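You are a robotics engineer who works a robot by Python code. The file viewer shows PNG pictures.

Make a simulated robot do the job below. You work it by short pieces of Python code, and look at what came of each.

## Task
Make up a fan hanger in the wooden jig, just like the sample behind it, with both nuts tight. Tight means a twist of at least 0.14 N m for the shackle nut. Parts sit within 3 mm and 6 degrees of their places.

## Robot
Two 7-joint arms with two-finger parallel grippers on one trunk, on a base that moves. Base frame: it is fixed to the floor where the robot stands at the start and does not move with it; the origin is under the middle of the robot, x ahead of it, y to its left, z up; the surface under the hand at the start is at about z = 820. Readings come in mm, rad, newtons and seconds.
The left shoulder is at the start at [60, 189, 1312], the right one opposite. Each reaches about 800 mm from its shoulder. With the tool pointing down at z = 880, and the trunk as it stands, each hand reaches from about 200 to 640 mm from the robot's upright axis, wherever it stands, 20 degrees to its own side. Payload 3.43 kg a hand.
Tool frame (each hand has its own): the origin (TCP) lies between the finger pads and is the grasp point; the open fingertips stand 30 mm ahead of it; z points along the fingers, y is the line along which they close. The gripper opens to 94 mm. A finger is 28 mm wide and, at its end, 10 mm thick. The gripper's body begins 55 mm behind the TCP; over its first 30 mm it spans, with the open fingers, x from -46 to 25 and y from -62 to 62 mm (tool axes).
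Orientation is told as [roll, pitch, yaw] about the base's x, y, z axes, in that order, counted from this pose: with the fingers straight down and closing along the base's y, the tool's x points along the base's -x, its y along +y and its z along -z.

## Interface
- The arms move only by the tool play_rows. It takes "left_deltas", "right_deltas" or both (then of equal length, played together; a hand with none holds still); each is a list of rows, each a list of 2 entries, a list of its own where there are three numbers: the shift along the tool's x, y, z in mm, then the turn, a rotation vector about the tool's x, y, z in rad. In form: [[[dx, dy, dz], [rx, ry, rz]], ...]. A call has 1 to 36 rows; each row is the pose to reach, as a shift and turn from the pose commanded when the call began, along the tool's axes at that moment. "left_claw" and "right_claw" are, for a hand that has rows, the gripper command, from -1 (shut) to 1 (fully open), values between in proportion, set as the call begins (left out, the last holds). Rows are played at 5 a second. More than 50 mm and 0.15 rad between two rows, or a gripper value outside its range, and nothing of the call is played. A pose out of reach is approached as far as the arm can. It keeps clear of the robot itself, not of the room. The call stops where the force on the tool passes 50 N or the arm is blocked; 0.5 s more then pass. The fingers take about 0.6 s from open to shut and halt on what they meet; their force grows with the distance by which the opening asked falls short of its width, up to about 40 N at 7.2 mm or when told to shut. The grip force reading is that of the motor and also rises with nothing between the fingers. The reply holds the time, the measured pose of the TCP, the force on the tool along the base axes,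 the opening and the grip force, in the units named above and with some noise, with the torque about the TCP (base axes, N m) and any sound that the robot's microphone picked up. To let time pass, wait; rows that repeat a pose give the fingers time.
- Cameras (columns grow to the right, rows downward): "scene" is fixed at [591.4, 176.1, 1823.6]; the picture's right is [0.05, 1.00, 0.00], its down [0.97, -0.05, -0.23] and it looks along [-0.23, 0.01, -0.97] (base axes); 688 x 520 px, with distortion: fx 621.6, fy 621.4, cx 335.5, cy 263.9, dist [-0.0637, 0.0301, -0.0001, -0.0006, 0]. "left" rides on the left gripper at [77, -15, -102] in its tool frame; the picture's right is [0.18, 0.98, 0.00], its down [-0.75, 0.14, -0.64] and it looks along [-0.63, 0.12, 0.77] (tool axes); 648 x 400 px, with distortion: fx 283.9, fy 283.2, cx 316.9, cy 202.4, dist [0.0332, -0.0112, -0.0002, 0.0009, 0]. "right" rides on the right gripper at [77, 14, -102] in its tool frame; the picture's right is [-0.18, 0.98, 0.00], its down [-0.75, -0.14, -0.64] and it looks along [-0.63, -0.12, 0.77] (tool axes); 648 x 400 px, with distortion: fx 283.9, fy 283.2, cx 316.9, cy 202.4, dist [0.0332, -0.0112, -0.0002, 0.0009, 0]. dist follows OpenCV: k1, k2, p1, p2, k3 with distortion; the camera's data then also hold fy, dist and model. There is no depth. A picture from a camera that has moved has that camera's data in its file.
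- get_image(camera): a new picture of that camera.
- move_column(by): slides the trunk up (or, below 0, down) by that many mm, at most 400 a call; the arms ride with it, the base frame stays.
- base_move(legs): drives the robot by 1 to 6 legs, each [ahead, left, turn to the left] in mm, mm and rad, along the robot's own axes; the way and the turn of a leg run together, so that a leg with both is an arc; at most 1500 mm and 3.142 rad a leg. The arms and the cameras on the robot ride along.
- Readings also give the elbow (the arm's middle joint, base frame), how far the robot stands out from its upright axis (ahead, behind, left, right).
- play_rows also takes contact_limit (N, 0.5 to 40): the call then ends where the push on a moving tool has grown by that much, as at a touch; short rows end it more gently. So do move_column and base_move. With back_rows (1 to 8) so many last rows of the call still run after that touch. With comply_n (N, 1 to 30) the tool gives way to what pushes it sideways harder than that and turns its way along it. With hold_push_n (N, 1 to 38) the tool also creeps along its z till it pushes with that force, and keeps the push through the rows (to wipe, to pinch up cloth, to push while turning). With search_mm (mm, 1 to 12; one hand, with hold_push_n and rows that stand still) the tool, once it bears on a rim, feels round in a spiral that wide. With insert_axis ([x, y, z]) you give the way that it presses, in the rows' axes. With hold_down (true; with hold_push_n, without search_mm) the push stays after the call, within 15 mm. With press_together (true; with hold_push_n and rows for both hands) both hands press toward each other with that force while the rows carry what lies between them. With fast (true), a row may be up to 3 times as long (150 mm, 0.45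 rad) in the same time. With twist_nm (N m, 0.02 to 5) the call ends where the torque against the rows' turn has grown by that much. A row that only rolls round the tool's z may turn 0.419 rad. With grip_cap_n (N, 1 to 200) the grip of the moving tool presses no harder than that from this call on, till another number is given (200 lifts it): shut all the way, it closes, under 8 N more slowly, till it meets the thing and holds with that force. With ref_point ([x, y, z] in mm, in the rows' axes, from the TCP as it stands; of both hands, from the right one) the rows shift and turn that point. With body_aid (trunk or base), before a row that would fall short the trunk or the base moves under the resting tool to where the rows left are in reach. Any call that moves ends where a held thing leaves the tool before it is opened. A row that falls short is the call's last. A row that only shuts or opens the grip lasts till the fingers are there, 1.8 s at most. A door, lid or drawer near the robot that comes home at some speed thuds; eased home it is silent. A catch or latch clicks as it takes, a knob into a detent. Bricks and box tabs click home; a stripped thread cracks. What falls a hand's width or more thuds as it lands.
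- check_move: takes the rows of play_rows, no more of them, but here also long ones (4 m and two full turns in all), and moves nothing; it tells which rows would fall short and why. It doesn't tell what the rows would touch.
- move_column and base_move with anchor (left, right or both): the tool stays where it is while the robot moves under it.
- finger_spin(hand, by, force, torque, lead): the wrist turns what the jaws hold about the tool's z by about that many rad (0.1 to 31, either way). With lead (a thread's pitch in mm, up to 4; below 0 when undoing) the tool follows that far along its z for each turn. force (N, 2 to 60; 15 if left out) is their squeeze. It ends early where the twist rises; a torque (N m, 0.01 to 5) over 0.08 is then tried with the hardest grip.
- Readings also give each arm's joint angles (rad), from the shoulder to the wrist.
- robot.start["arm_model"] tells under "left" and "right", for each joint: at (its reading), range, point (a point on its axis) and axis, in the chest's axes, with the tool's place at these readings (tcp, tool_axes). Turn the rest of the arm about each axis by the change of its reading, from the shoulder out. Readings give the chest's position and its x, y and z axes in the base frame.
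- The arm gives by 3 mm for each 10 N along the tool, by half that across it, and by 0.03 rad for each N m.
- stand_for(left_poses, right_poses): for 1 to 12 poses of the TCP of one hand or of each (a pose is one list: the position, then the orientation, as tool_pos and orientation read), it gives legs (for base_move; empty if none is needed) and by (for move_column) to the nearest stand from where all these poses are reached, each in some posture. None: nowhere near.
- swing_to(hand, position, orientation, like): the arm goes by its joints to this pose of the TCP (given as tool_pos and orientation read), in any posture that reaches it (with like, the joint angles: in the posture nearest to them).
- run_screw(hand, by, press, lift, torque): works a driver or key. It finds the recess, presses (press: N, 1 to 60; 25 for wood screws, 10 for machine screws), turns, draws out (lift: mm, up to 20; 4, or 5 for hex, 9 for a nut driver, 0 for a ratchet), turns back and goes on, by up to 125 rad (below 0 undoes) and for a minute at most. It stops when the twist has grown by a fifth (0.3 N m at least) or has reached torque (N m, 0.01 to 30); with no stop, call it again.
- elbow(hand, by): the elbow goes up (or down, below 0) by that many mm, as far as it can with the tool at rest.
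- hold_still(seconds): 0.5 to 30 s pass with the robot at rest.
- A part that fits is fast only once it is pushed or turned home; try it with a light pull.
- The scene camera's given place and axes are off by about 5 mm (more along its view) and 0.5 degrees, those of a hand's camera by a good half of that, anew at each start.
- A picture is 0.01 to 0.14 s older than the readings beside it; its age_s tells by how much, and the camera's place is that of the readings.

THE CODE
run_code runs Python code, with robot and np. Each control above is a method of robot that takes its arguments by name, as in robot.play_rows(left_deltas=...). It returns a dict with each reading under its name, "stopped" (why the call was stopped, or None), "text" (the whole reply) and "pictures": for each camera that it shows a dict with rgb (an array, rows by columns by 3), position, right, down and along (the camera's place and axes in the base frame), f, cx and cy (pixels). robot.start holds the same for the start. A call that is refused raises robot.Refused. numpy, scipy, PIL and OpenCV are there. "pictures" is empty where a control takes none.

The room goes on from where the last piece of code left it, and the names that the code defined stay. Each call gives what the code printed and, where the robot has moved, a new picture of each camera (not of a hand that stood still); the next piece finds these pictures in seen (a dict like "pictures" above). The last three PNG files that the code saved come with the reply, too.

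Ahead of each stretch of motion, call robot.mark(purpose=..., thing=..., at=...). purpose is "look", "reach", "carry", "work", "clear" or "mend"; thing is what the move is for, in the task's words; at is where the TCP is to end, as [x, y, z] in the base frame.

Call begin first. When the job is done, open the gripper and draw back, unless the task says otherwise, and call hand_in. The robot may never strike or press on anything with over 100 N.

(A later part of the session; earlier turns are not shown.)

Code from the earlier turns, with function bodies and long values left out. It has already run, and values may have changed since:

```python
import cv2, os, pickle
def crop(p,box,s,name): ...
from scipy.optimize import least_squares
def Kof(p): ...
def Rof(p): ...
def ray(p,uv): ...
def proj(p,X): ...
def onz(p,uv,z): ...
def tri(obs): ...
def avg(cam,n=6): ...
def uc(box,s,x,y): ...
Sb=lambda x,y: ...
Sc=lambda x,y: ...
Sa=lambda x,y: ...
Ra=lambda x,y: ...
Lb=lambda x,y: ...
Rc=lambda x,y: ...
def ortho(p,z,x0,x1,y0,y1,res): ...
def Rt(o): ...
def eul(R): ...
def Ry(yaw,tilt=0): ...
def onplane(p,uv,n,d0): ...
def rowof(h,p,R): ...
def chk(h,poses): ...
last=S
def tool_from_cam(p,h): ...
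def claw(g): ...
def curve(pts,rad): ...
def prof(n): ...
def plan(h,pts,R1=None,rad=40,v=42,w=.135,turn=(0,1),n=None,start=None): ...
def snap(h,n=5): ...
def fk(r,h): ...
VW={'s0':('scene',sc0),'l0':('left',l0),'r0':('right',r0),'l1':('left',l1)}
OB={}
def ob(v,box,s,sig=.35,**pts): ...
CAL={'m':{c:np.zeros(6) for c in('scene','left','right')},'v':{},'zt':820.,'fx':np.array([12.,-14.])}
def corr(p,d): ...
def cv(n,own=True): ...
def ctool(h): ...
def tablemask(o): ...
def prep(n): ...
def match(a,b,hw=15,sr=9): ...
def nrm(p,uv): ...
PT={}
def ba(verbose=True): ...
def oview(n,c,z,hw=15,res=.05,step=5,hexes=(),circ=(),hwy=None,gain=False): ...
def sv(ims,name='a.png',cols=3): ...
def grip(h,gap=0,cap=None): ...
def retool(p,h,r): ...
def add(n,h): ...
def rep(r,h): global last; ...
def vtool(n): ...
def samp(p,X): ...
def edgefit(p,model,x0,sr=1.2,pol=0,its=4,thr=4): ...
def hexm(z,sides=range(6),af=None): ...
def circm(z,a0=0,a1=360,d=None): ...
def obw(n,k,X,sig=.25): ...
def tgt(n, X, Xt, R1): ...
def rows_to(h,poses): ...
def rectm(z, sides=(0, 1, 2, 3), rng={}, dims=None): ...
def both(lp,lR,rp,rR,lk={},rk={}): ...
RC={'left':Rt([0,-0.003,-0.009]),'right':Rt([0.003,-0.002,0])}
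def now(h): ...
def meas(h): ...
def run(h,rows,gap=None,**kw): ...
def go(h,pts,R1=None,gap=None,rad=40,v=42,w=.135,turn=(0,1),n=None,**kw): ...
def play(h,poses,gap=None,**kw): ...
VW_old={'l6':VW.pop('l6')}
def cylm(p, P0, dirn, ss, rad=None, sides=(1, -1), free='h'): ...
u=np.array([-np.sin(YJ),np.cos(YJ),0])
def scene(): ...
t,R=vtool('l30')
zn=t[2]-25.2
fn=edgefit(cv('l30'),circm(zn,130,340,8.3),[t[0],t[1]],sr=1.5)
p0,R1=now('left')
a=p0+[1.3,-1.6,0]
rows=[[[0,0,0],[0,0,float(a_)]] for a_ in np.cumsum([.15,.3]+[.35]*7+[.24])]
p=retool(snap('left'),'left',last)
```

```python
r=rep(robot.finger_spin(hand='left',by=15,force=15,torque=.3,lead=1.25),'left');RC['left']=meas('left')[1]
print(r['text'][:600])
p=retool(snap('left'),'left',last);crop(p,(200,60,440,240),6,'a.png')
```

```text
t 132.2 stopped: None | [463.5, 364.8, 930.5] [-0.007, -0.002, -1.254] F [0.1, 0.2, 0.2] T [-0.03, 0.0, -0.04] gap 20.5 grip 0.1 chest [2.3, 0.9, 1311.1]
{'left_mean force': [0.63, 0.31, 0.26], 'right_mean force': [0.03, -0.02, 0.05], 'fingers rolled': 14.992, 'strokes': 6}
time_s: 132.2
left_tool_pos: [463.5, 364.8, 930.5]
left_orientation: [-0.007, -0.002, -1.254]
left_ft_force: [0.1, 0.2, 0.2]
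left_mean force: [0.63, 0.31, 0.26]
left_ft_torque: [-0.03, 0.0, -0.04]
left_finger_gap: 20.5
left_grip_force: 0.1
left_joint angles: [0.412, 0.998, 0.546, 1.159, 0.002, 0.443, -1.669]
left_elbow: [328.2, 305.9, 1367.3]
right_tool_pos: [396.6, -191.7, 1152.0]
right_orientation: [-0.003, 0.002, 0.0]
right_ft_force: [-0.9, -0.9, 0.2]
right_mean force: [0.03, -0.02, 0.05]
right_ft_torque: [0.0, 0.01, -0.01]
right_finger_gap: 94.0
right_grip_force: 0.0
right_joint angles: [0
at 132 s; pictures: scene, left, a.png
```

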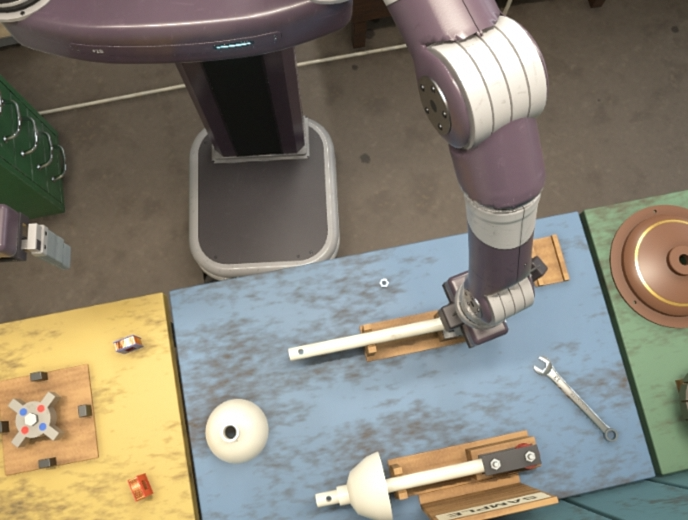

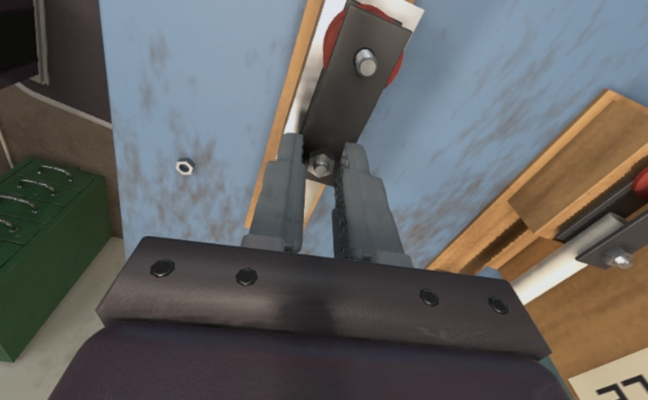

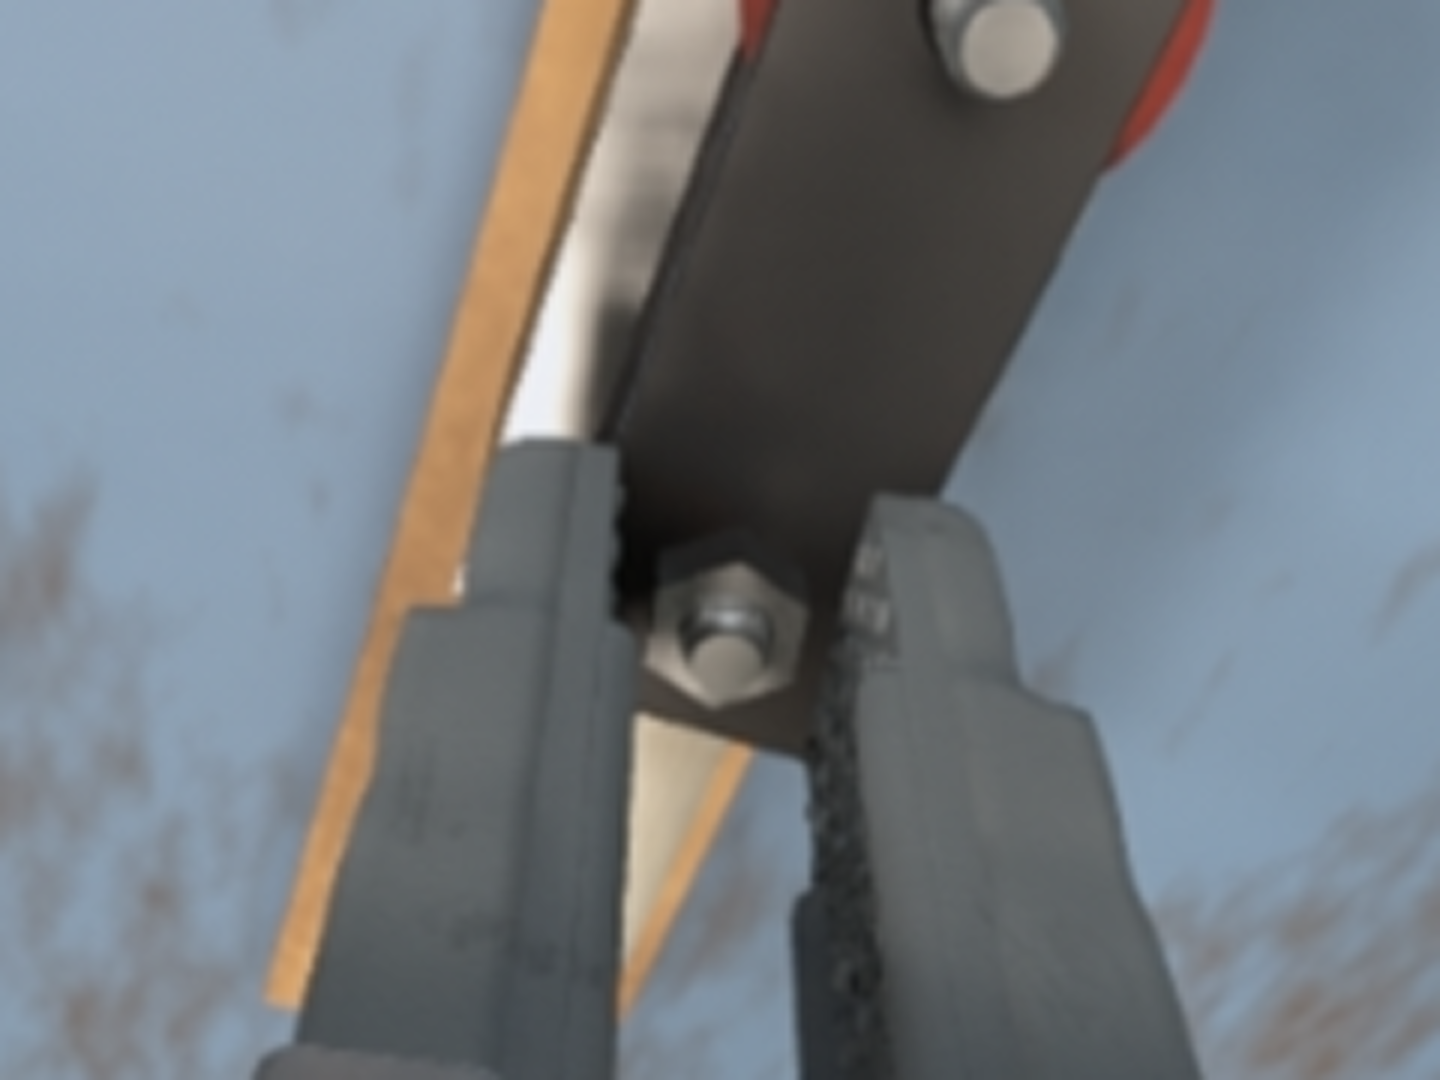

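```python
def reg(p,h,pts):
    # single-view pose from known points, with a soft prior on the reading
    def f(d):
        q=corr(p,CAL['m'][h]+d*[1,1,1,.001,.001,.001])
        return np.r_[np.concatenate([(proj(q,X)[0]-uv)/.35 for X,uv in pts]),d/[1,1,1,1.5,1.5,1.5]]
    s=least_squares(f,np.zeros(6));q=corr(p,CAL['m'][h]+s.x*[1,1,1,.001,.001,.001]);c=ctool(h);R=Rof(q)@Rof(c).T
    return q,q['position']-R@c['position'],R
def zat(q,uv,xy):
    o,d_=ray(q,uv);s=((np.array(xy)-o[:2])@d_[:2])/(d_[:2]@d_[:2]);return o+s*d_
VW['l32']=('left',p)
ob('l31',(200,60),6,blkNL=(858,139),blkFL=(430,293))
ob('l32',(200,60),6,tipB=(1008,50),baseNL=(266,1001))
ob('l32',(0,0),1,sig=.6,nut1=(184,167),blkFR=(424.5,10))
print([match('l32',b) for b in('l26','s0','l27')],[match('l31',b) for b in('l30','s0')]);ba(False)
q=cv('l32');t,R=vtool('l32');tip=onz(q,uc((200,60),6,726,663),910.3)
print(t,tip,zat(q,uc((200,60),6,726,633),tip[:2]),vtool('l31')[0])
f=edgefit(q,hexm(906),[tip[0],tip[1],-72,13],pol=-1,sr=1.2);print(f,edgefit(q,circm(910.3),[tip[0],tip[1],5.8],pol=-1,sr=1))
print(tri([(cv('l30'),uc((200,60),6,795,240)),(cv('l31'),uc((200,60),6,822,367)),(cv('s0'),uc((420,280),12,343,402))]))
sv([oview('l32',tip,906,hw=12,res=.04,gain=True),oview('l32',tip,910.3,hw=12,res=.04,gain=True)])
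```

```text
[45, 26, 39] [57, 37]
pt rms 0.7063199118190205 []
scene [-2.139 -3.828 -5.423  4.092 -1.82   0.137]
left [-0.275 -2.002 -2.232  0.768 -1.508 -2.251]
right [-1.391 -0.255  0.488  0.621 -4.133 -4.521]
zt 819.9716676977871 [ 13.51 -13.42]
l30 [-0.448  1.166 -1.233 -0.433 -1.161  0.013]
l31 [-0.104 -0.565  0.346  0.246  0.295 -1.153]
l32 [-0.275 -0.25   0.079  0.138 -0.242  1.251]
[463.16  364.789 930.27 ] [463.422 365.664 910.3  ] [463.428 365.667 905.556] [464.02  366.156 936.35 ]
(array([463.461, 365.501, -70.468,  13.252]), 0.08, 42, 42) (array([463.436, 365.578,   5.884]), 0.09, 23, 40)
(array([451.74 , 352.028, 890.658]), [[-0.5, 0.2], [-0.6, -0.7], [0.2, -0.4]])
at 132 s; pictures: a.png
```

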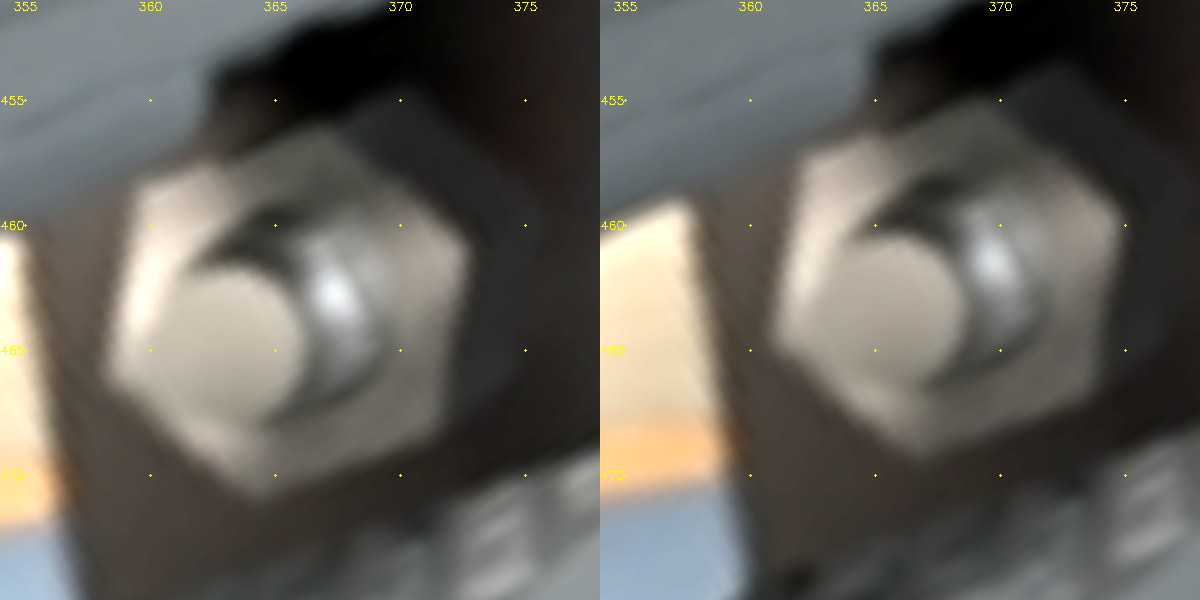

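```python
robot.mark(purpose='work',thing='first nut',at=[463.5,365,929])
r=rep(robot.finger_spin(hand='left',by=14,force=15,torque=.3,lead=1.1),'left');RC['left']=meas('left')[1]
print(r['text'][-700:])
p=retool(snap('left'),'left',last);crop(p,(200,60,440,240),6,'a.png')
```

```text
t 165.4 stopped: the twist at the wrist rose to the torque asked for | [464.0, 365.3, 930.3] [-0.016, 0.003, -0.581] F [0.4, -0.4, 0.3] T [-0.01, -0.01, 0.05] gap 21.2 grip 0.0 chest [2.3, 0.8, 1311.1]
{'left_mean force': [0.37, 0.72, 0.02], 'right_mean force': [-0.04, 0.16, 0.0], 'fingers rolled': 8.762, 'strokes': 6}
elbow: [331.2, 305.0, 1364.7]
right_tool_pos: [396.6, -191.7, 1152.1]
right_orientation: [-0.003, 0.002, 0.0]
right_ft_force: [-0.6, 0.2, -0.5]
right_mean force: [-0.04, 0.16, 0.0]
right_ft_torque: [0.0, 0.0, 0.0]
right_finger_gap: 94.0
right_grip_force: 0.1
right_joint angles: [0.009, 0.325, 0.272, 2.018, -0.002, 0.527, -0.007]
right_elbow: [228.6, -187.9, 1574.5]
trunk travel left (down, up): [-884.0, 106.0]
robot x, y, heading: [4.4, 0.5, 0.005]
stands out: [518.0, 230.0, 420.0, 254.0]
chest position: [2.3, 0.8, 1311.1]
chest axes: [[1.0, 0.0, -0.0019], [0.0, 1.0, -0.0005], [0.0019, 0.0005, 1.0]]
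fingers rolled: 8.762
strokes: 6
stopped: the twist at the wrist rose to the torque asked for
at 165 s; pictures: scene, left, a.png
```

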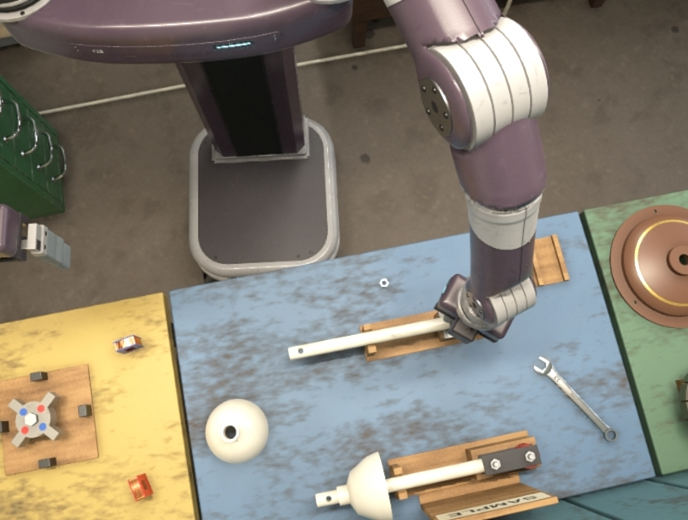

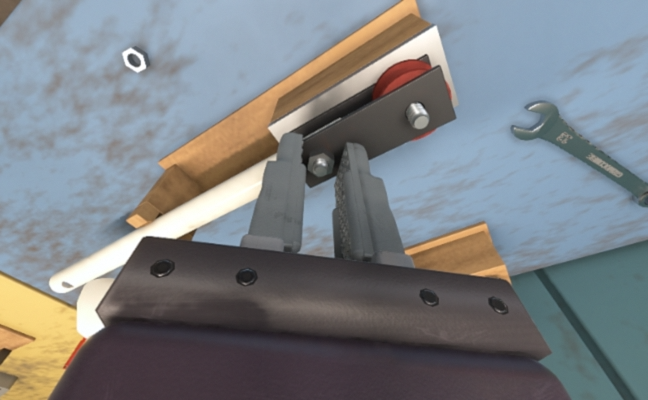

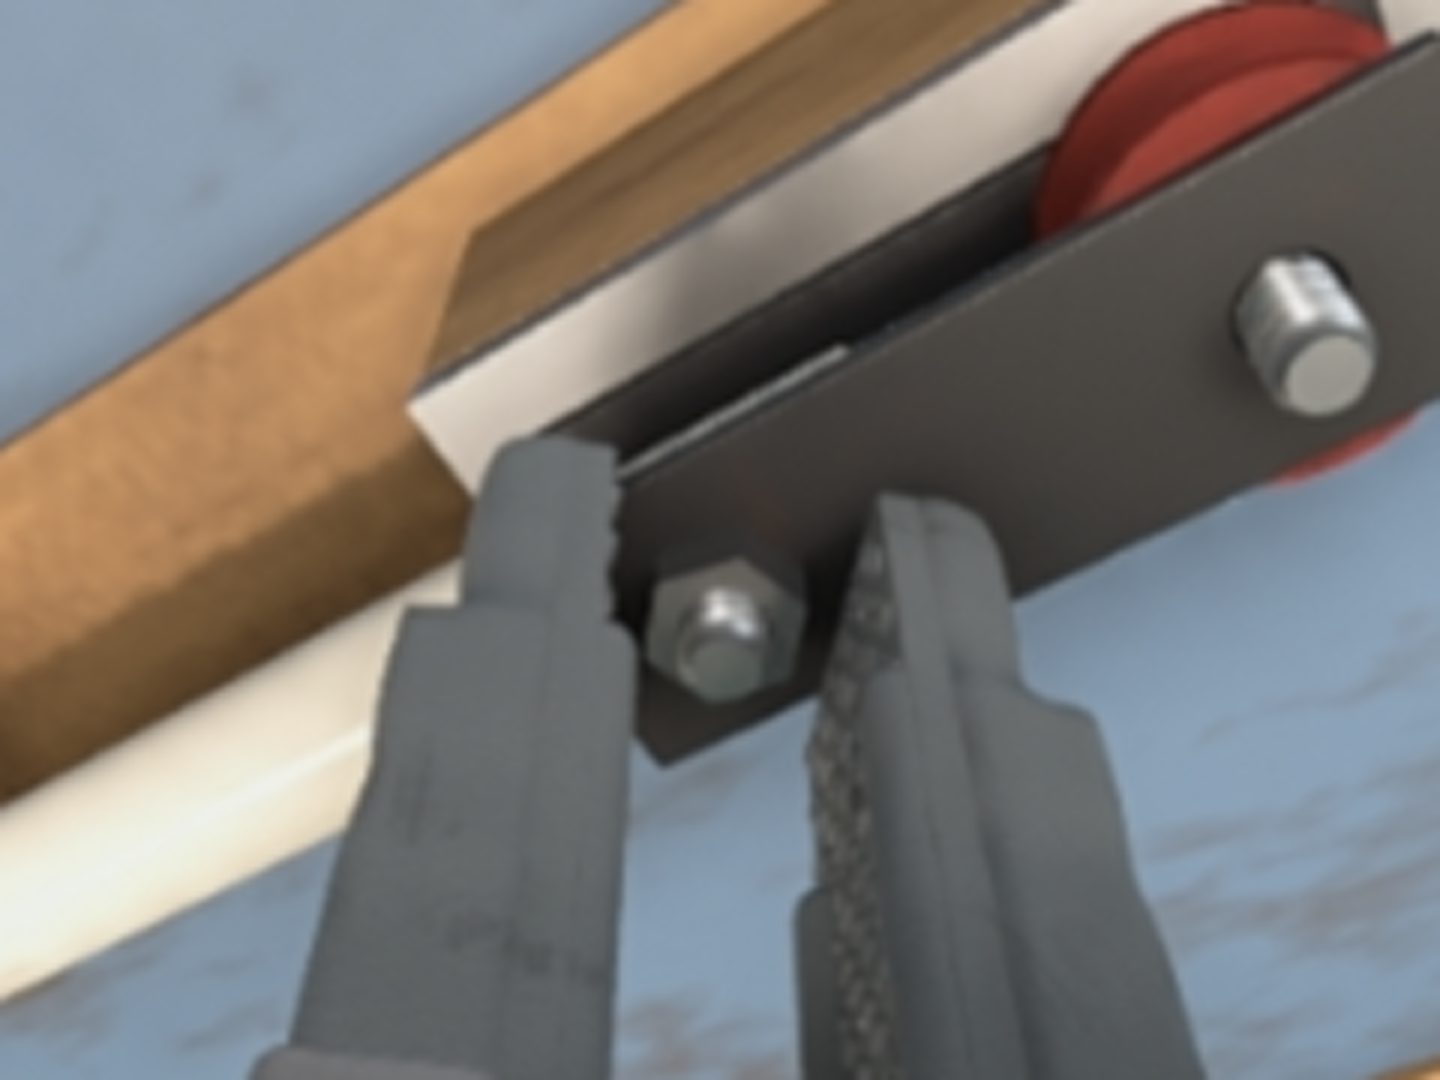

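```python
VW['l33']=('left',p);q=cv('l33');tip=onz(q,uc((200,60),6,722,668),910.3);print(tip,zat(q,uc((200,60),6,726,628),tip[:2]))
n1=PT['nut1'].copy();y1=np.radians(31.1)
RC['left']=Rt([-.011,0.001,-.581])
robot.mark(purpose='reach',thing='second nut',at=[n1[0],n1[1],851])
p0=now('left')[0]
go('left',[[p0[0],p0[1],972],[n1[0]+5,n1[1]+8,962],[n1[0],n1[1],880]],Ry(y1),rad=[22,45],turn=(.1,.95),w=.148)
p=add('l34','left');crop(p,(200,60,420,200),6,'a.png')
f=edgefit(cv('l34'),circm(826.3),[*n1[:2],8.3],pol=1,sr=2.5);print(f,vtool('l34')[0])
obw('l34','nut1',[*f[0][:2],826.3],.2)
print([match('l34',b) for b in('l28','s0','l16')]);ba(False);print(vtool('l34')[0],PT['nut1'])
```

```text
[463.835 365.522 910.3  ] [463.95  365.796 903.86 ]
t 168.3 stopped: None | [387.2, 261.6, 880.8] [-0.005, 0.003, 0.545] F [0.0, -0.4, -0.6] T [-0.03, 0.01, -0.02] gap 21.2 grip 0.0 chest [2.1, 0.4, 1311.1]
{"left joints allow a turn about the tool's z of": [3.316, -5.411]}
(array([386.972, 261.573,   8.333]), 0.05, 40, 40) [387.2 261.6 880.8]
[26, 24, 6]
pt rms 0.7068219032947377 []
scene [-2.178 -3.731 -5.447  4.123 -1.811  0.019]
left [-0.271 -1.985 -2.207  0.777 -1.492 -2.306]
right [-1.398 -0.228  0.541  0.589 -4.045 -4.6  ]
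zt 819.9447016151448 [ 13.486 -13.438]
l32 [-0.256 -0.256  0.084  0.133 -0.201  1.223]
l33 [-0.  0. -0.  0. -0. -0.]
l34 [ 0.691  0.107 -0.047 -0.251 -0.591  0.654]
[386.848 262.113 880.923] [386.674 262.168 826.285]
at 168 s; pictures: scene, left, a.png
```

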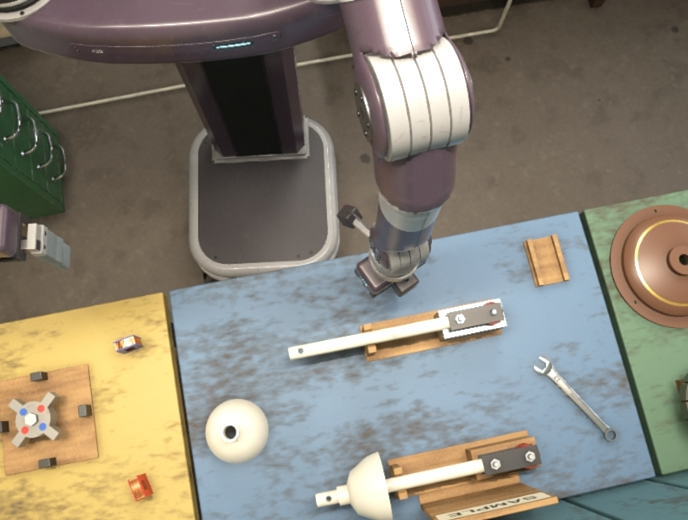

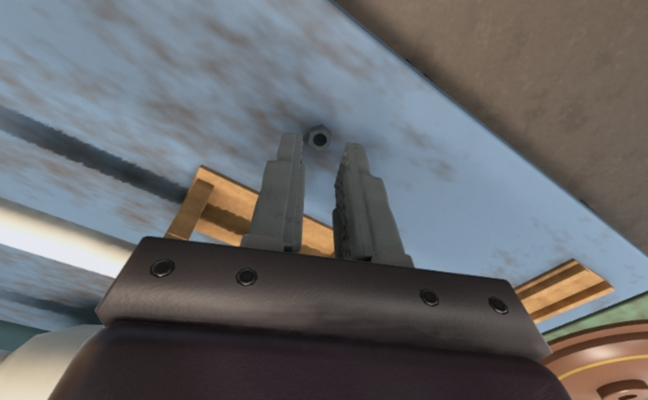

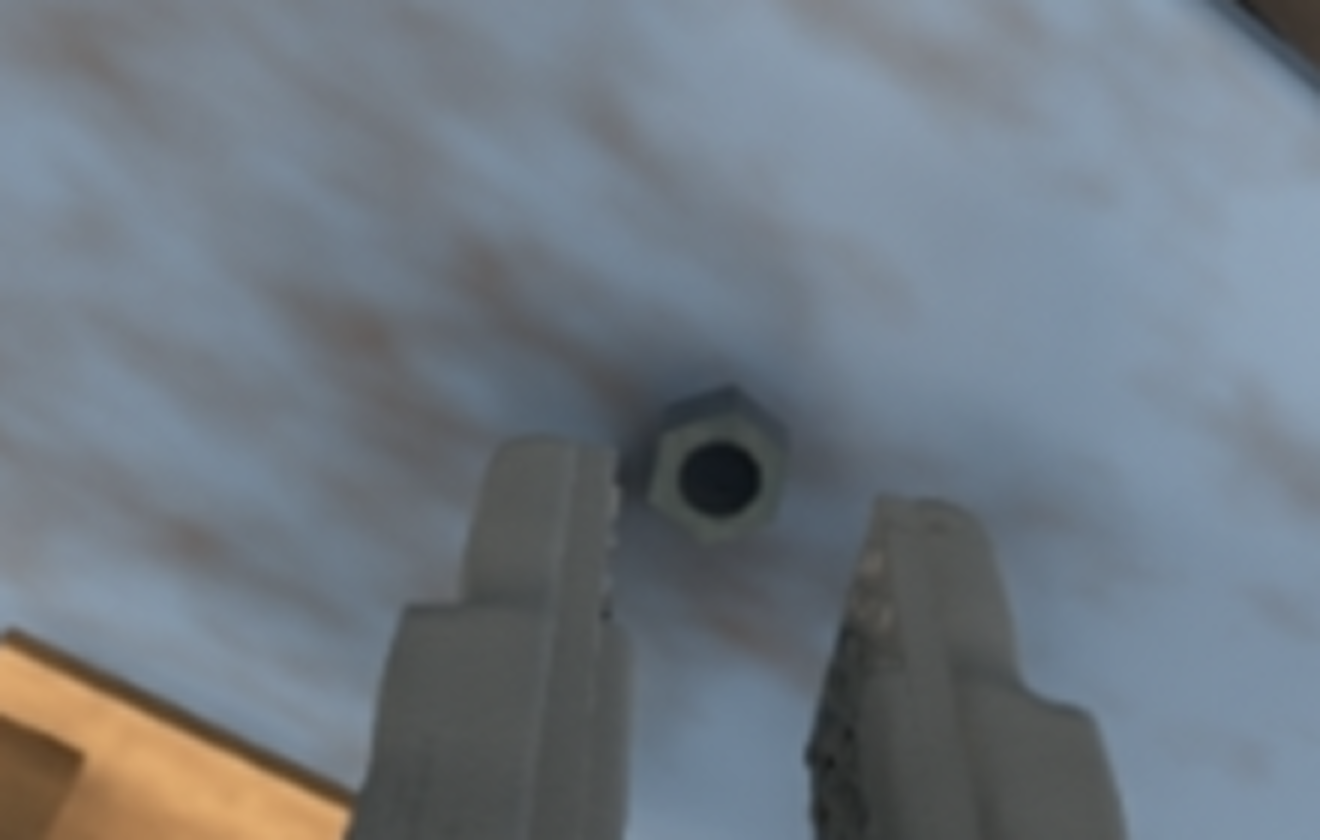

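```python
off=now('left')[0]-vtool('l34')[0]
g=np.array([*PT['nut1'][:2],CAL['zt']+31.4])+off
go('left',[g+[0,0,14],g],None,v=11,rad=8)
grip('left')
add('l35','left')
TB=PT['tipB'].copy();print(TB)
robot.mark(purpose='carry',thing='second nut',at=[TB[0],TB[1],936])
p0=now('left')[0]
go('left',[[p0[0],p0[1],978],[TB[0],TB[1],984],[TB[0],TB[1],964]],Rt([0,-.002,1.7]),rad=[50,18],v=36,turn=(.03,.97),w=.148)
p=add('l36','left');crop(p,(200,30,440,240),5,'a.png')
```

```text
t 169.3 stopped: None | [388.3, 261.9, 851.8] [-0.003, 0.004, 0.545] F [0.9, -0.7, 0.7] T [0.01, 0.0, 0.03] gap 21.2 grip 0.2 chest [2.2, 0.5, 1311.1]
{"left joints allow a turn about the tool's z of": [3.316, -5.411]}
t 169.9 stopped: None | [386.5, 261.3, 851.1] [-0.003, 0.004, 0.545] F [-0.7, -0.6, 0.0] T [0.0, 0.02, 0.02] gap 11.8 grip 39.9 chest [2.2, 0.4, 1311.1]
{'left_mean force': [-0.06, -0.26, 0.13], 'right_mean force': [-0.18, 0.12, 0.0], "left joints allow a turn about the tool's z of": [3.316, -5.411]}
[456.179 417.076 909.792]
t 172.7 stopped: None | [456.0, 416.9, 963.8] [-0.001, 0.001, 1.703] F [0.1, 0.0, -0.7] T [0.01, 0.03, -0.02] gap 11.8 grip 40.2 chest [2.0, 0.9, 1311.1]
{"left joints allow a turn about the tool's z of": [4.189, -1.745]}
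at 173 s; pictures: scene, left, a.png
```

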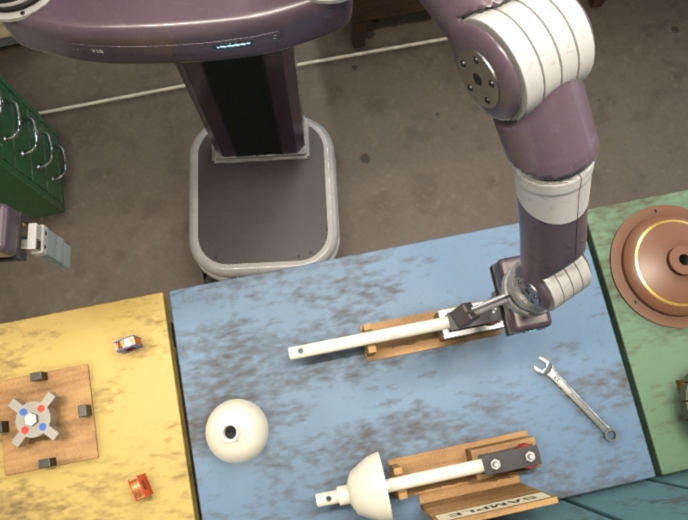

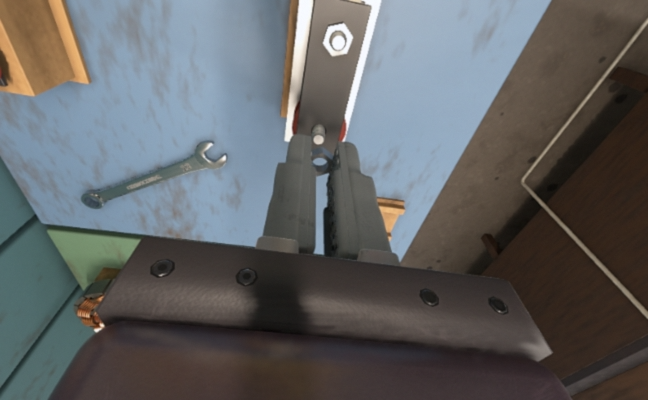

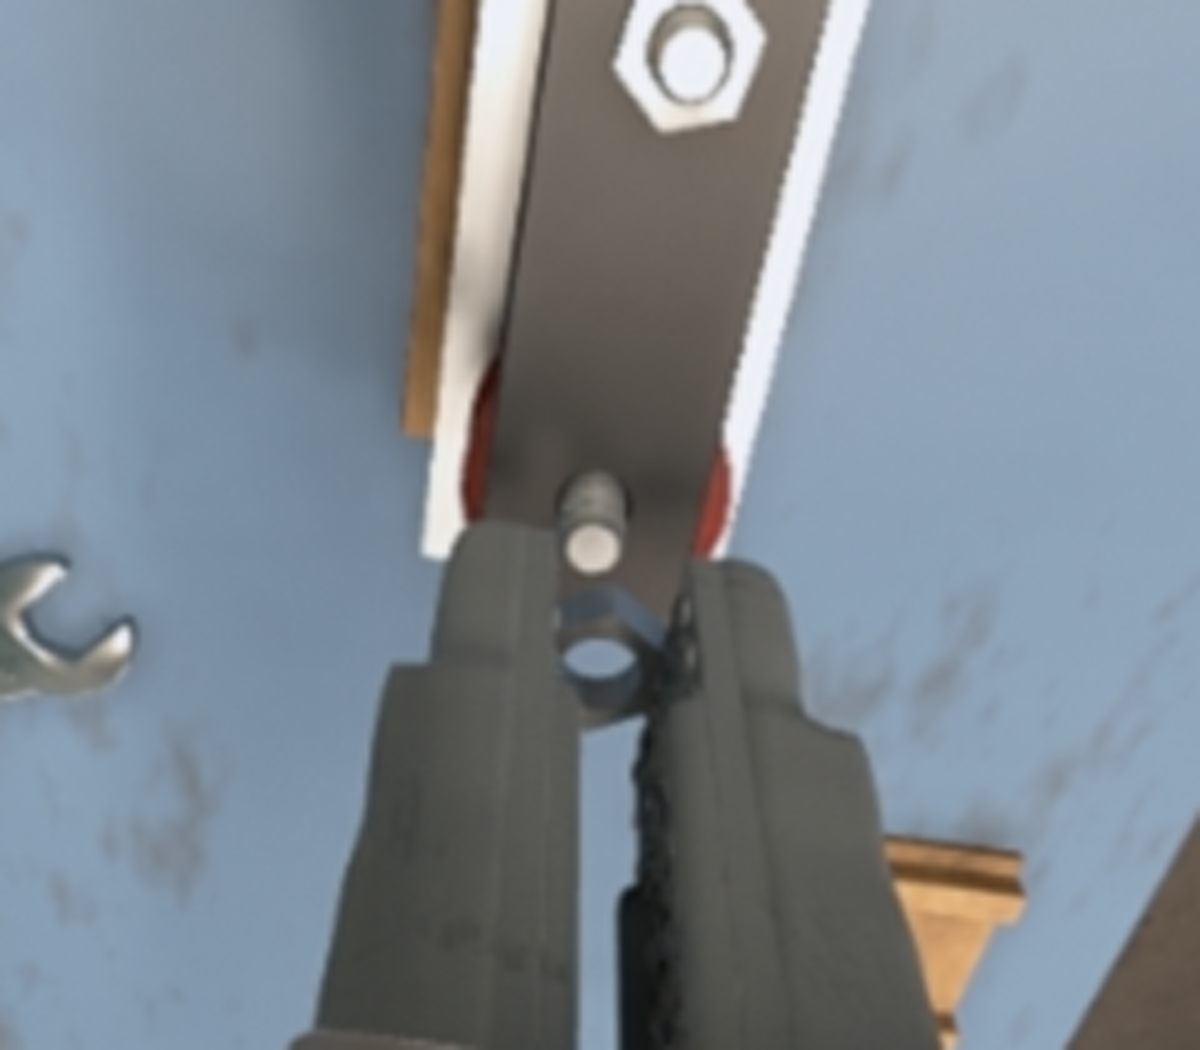

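```python
ob('l36',(200,30),5,blkFR=(421,555),tipA=(693,61),tipB=(594,548))
print([match('l36',b) for b in('l30','s0','l0','l24')],[match('l35',b) for b in('l34','s0')],[match('l33',b) for b in('l9','s0')]);ba(False)
t,R=vtool('l36');dz=vtool('l35')[0][2]-PT['nut1'][2];zn=t[2]-dz;print(t,dz)
fn=edgefit(cv('l36'),circm(zn,215,340,8.3),[t[0],t[1]],sr=1.5);print(fn,R.T@([*fn[0],zn]-t),edgefit(cv('l36'),circm(zn-6.5,45,150,8.3),[t[0],t[1]],sr=1.5))
print(onz(cv('l36'),uc((200,30),5,594,548),910.2),PT['tipB'],PT['tipA'])
```

```text
[26, 64, 66, 18] [25, 19] [14, 74]
pt rms 0.7233935505075922 []
scene [-2.364 -3.713 -5.489  4.004 -1.707 -0.007]
left [-0.32  -1.875 -2.116  0.742 -1.4   -2.326]
right [-1.406 -0.119  0.617  0.575 -4.009 -4.603]
zt 819.927779149426 [ 13.341 -13.54 ]
l34 [ 0.542 -0.082 -0.076 -0.67  -0.561  0.669]
l35 [ 0.538  1.204 -0.199  0.465 -0.075 -0.347]
l36 [-0.013  0.301  0.783 -0.741  0.707 -0.892]
[455.676 417.644 963.452] 25.725901817892918
(array([455.718, 417.175]), 0.11, 40, 40) [ 0.464  0.044 25.726] (array([455.614, 417.708]), 0.07, 40, 40)
[456.212 417.106 910.2  ] [456.248 417.017 909.891] [463.575 365.631 910.595]
at 173 s; pictures: none, as the robot has not moved
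```

```python
p0,R1=now('left');a=p0+[.5,-.3,0]
r=play('left',[(a-[0,0,d_],R1) for d_ in(5,10,14,17,20,22,24,26,27.3)],contact_limit=3)
if last['left_tool_pos'][2]<938.5:
    robot.mark(purpose='work',thing='second nut',at=[456.3,416.8,930])
    rows=[[[0,0,0],[0,0,float(a_)]] for a_ in np.cumsum([.15,.3]+[.35]*8+[.24])]
    r=run('left',rows,hold_push_n=3,twist_nm=.25)
p=retool(snap('left'),'left',last);crop(p,(200,60,440,240),6,'a.png')
```

```text
t 174.7 stopped: None | [455.8, 417.2, 934.5] [-0.001, 0.002, 1.703] F [-0.5, -0.3, 2.3] T [-0.07, 0.04, 0.03] gap 11.8 grip 39.7 chest [2.2, 1.0, 1311.1]
{"left joints allow a turn about the tool's z of": [4.189, -1.745]}
t 177.4 stopped: None | [456.6, 417.2, 935.9] [-0.001, -0.007, -1.798] F [-0.6, -1.3, 2.6] T [-0.03, 0.07, -0.02] gap 11.8 grip 40.2 chest [1.7, 0.7, 1311.1]
{"left joints allow a turn about the tool's z of": [0.698, -5.236]}
at 177 s; pictures: scene, left, a.png
```

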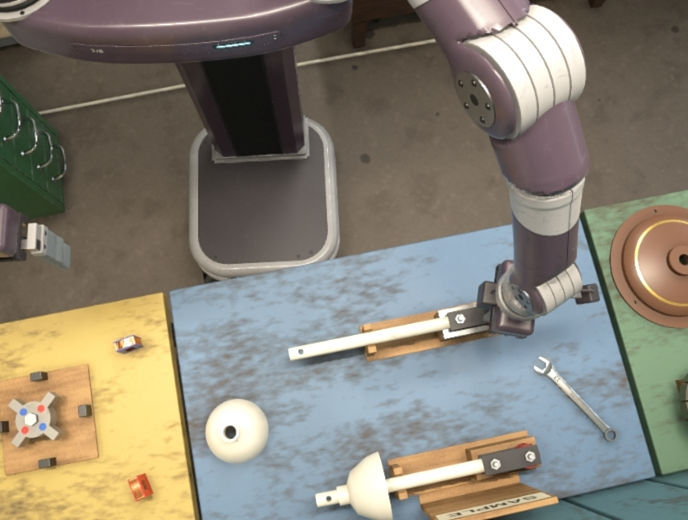

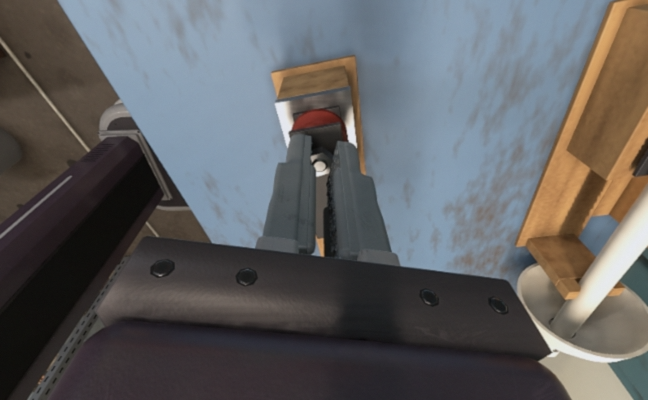

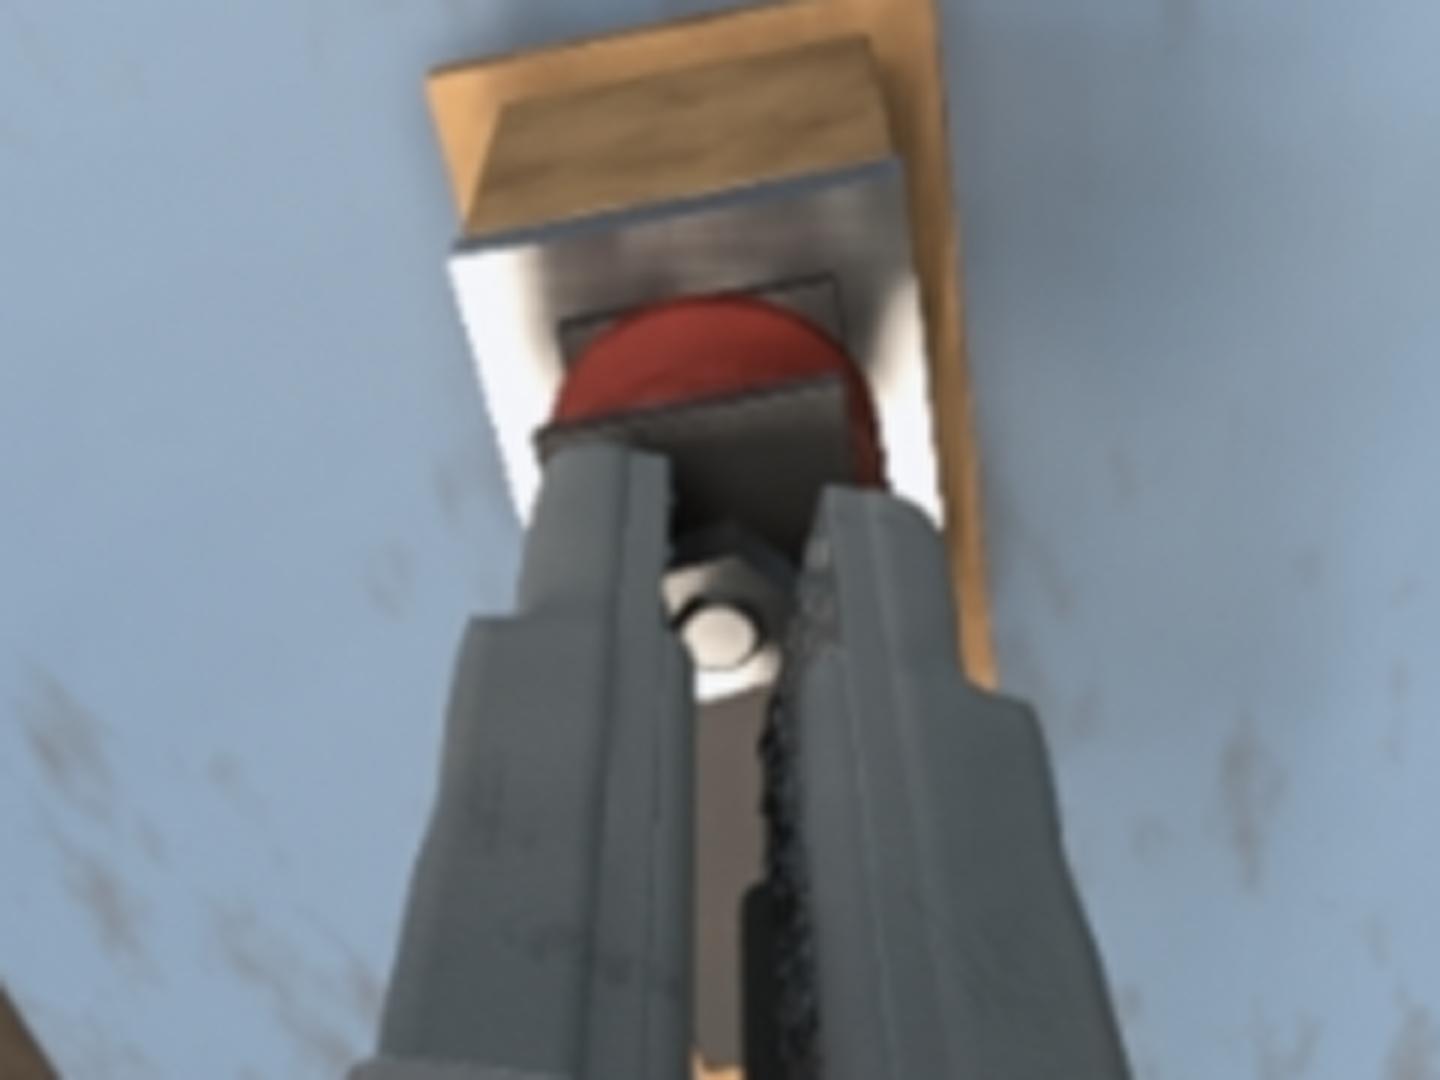

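```python
VW_old['l37']=('left',p)
robot.mark(purpose='work',thing='second nut',at=[456.3,417,930])
r=rep(robot.finger_spin(hand='left',by=30,force=15,torque=.3,lead=1.22),'left');RC['left']=meas('left')[1]
p=add('l38','left');crop(p,(200,60,440,240),6,'a.png')
```

```text
t 246.9 stopped: the twist at the wrist rose to the torque asked for | [456.5, 416.3, 928.1] [0.005, 0.001, 2.096] F [0.3, -0.2, -1.1] T [0.01, -0.01, 0.02] gap 21.3 grip 0.0 chest [2.2, 1.1, 1311.1]
{'left_mean force': [0.15, 0.08, 0.31], 'right_mean force': [0.21, -0.03, -0.27], 'fingers rolled': 23.283, 'strokes': 12}
at 247 s; pictures: scene, left, a.png
```

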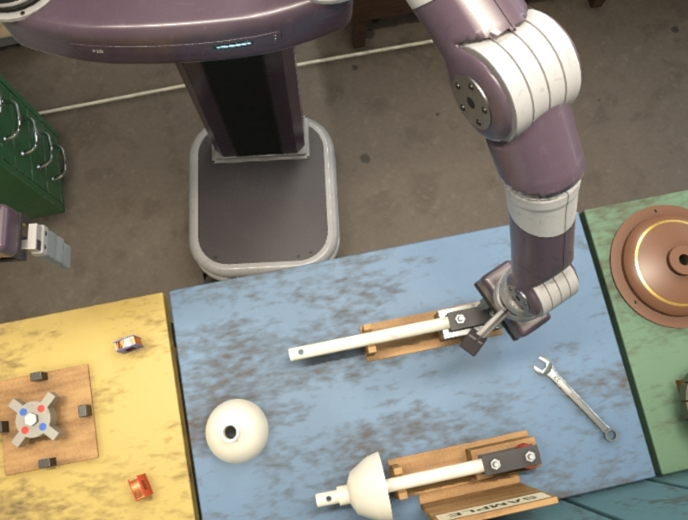

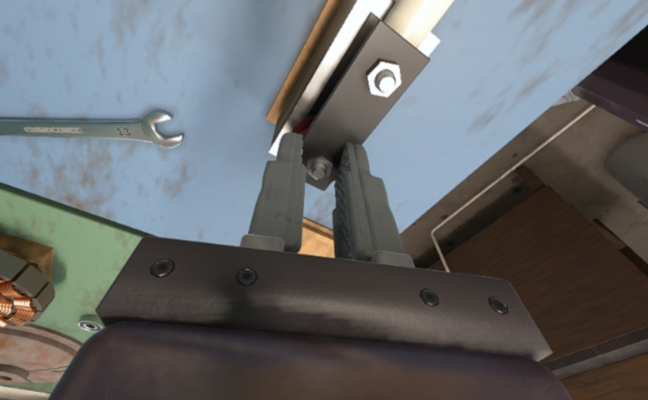

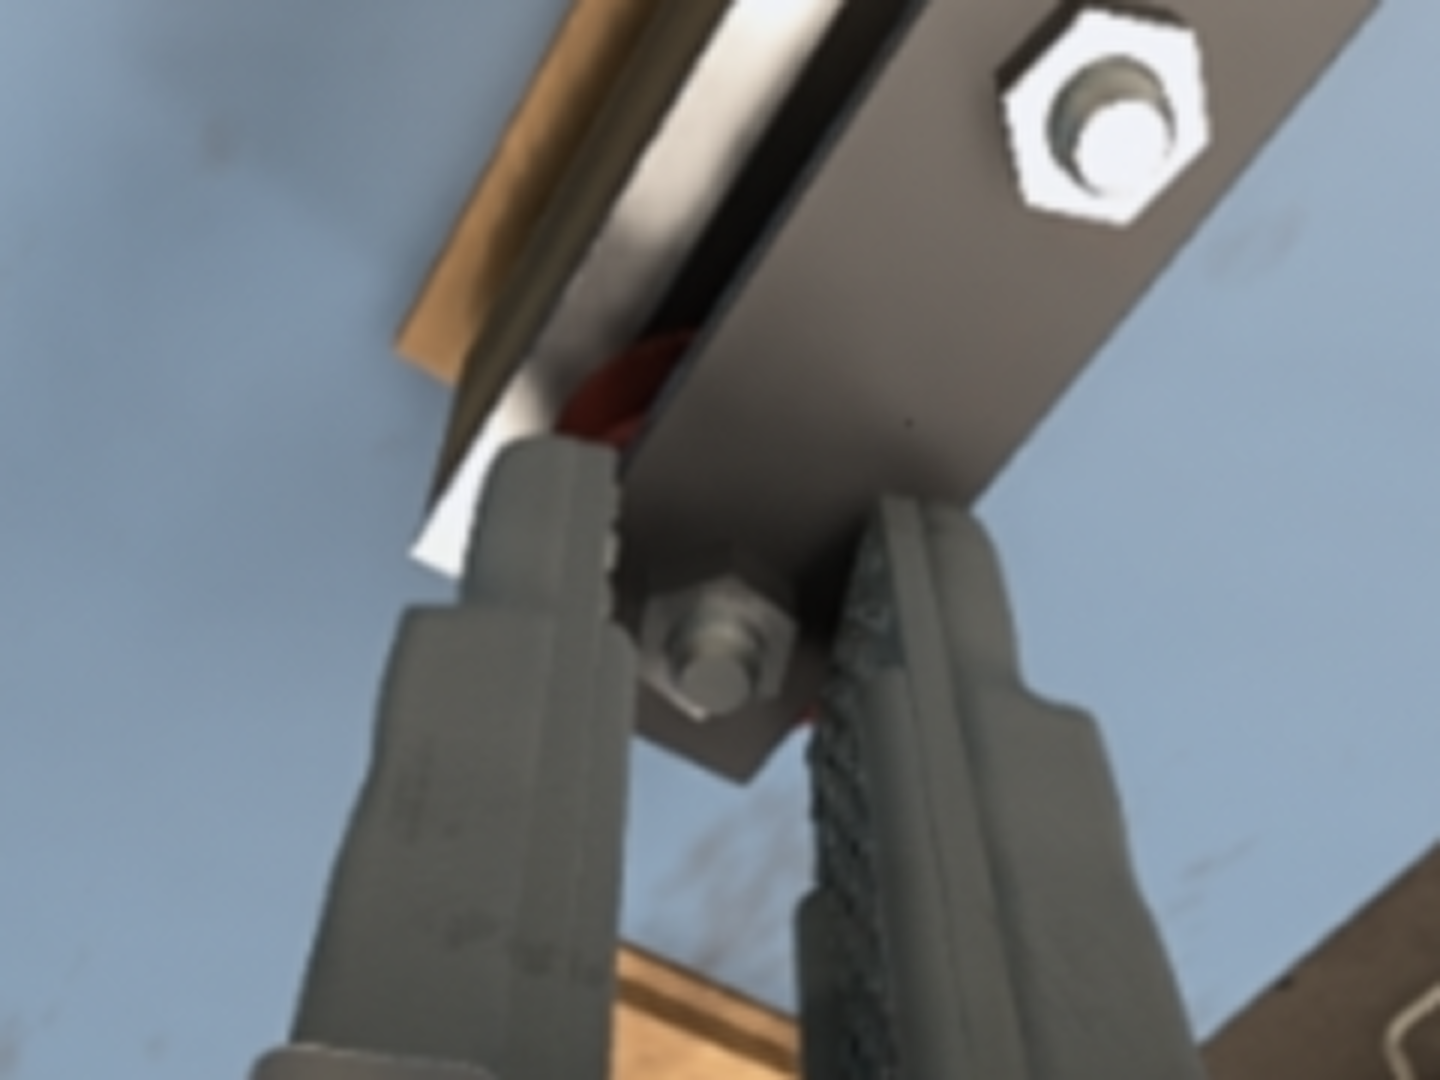

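```python
print([PT[k] for k in('snutA','snutB','srodh','canopy')])
def pview(p,O,e1,e2,r1,r2,res=.12,step=10):
    # e1 to the right, e2 downward
    a=np.arange(r1[0],r1[1],res);b=np.arange(r2[0],r2[1],res);Bb,Aa=np.meshgrid(b,a,indexing='ij')
    W=O+Aa[...,None]*e1+Bb[...,None]*e2;uv=proj(p,W.reshape(-1,3)).reshape(Aa.shape+(2,)).astype(np.float32)
    o=np.ascontiguousarray(cv2.remap(p['rgb'],uv[...,0],uv[...,1],cv2.INTER_CUBIC))
    for x in range(int(np.ceil(r1[0]/step))*step,int(r1[1]),step):
        cv2.putText(o,str(x),(int((x-r1[0])/res)-12,12),0,.4,(255,0,0),1)
        for y in range(int(np.ceil(r2[0]/step))*step,int(r2[1]),step):
            cv2.circle(o,(int(round((x-r1[0])/res)),int(round((y-r2[0])/res))),2,(255,0,0),-1);cv2.putText(o,str(y),(0,int((y-r2[0])/res)+4),0,.4,(255,0,0),1)
    return o
def aview(p,O,ax,r1,r2,**k):
    v=p['position']-O;v=v-ax*(v@ax);v/=np.linalg.norm(v);return pview(p,O,ax,np.cross(ax,v),r1,r2,**k)
SO=np.array([*PT['srodh'][:2],886.])
sv([aview(cv('s0'),SO,u,(-30,130),(-60,45),res=.1)],'a.png')
sv([aview(cv(n),SO,u,(-30,130),(-60,60),res=.18) for n in('l14','l18','l5','l4')],'b.png',cols=2)
CO=np.array([*PT['canopy'][:2],820.]);ez=np.array([0,0,1.])
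sv([aview(cv(n),CO,ez,(-20,90),(-60,60),res=.2) for n in('l16','r0','l7')]+[oview('s0',CO,z_,hw=60,res=.2,step=10) for z_ in(821,888)],'c.png')
```

```text
[array([675.849, 397.217, 905.252]), array([668.595, 448.761, 905.233]), array([710.661, 156.007, 897.181]), array([611.886,  15.083, 887.897])]
at 247 s; pictures: a.png, b.png, c.png
```

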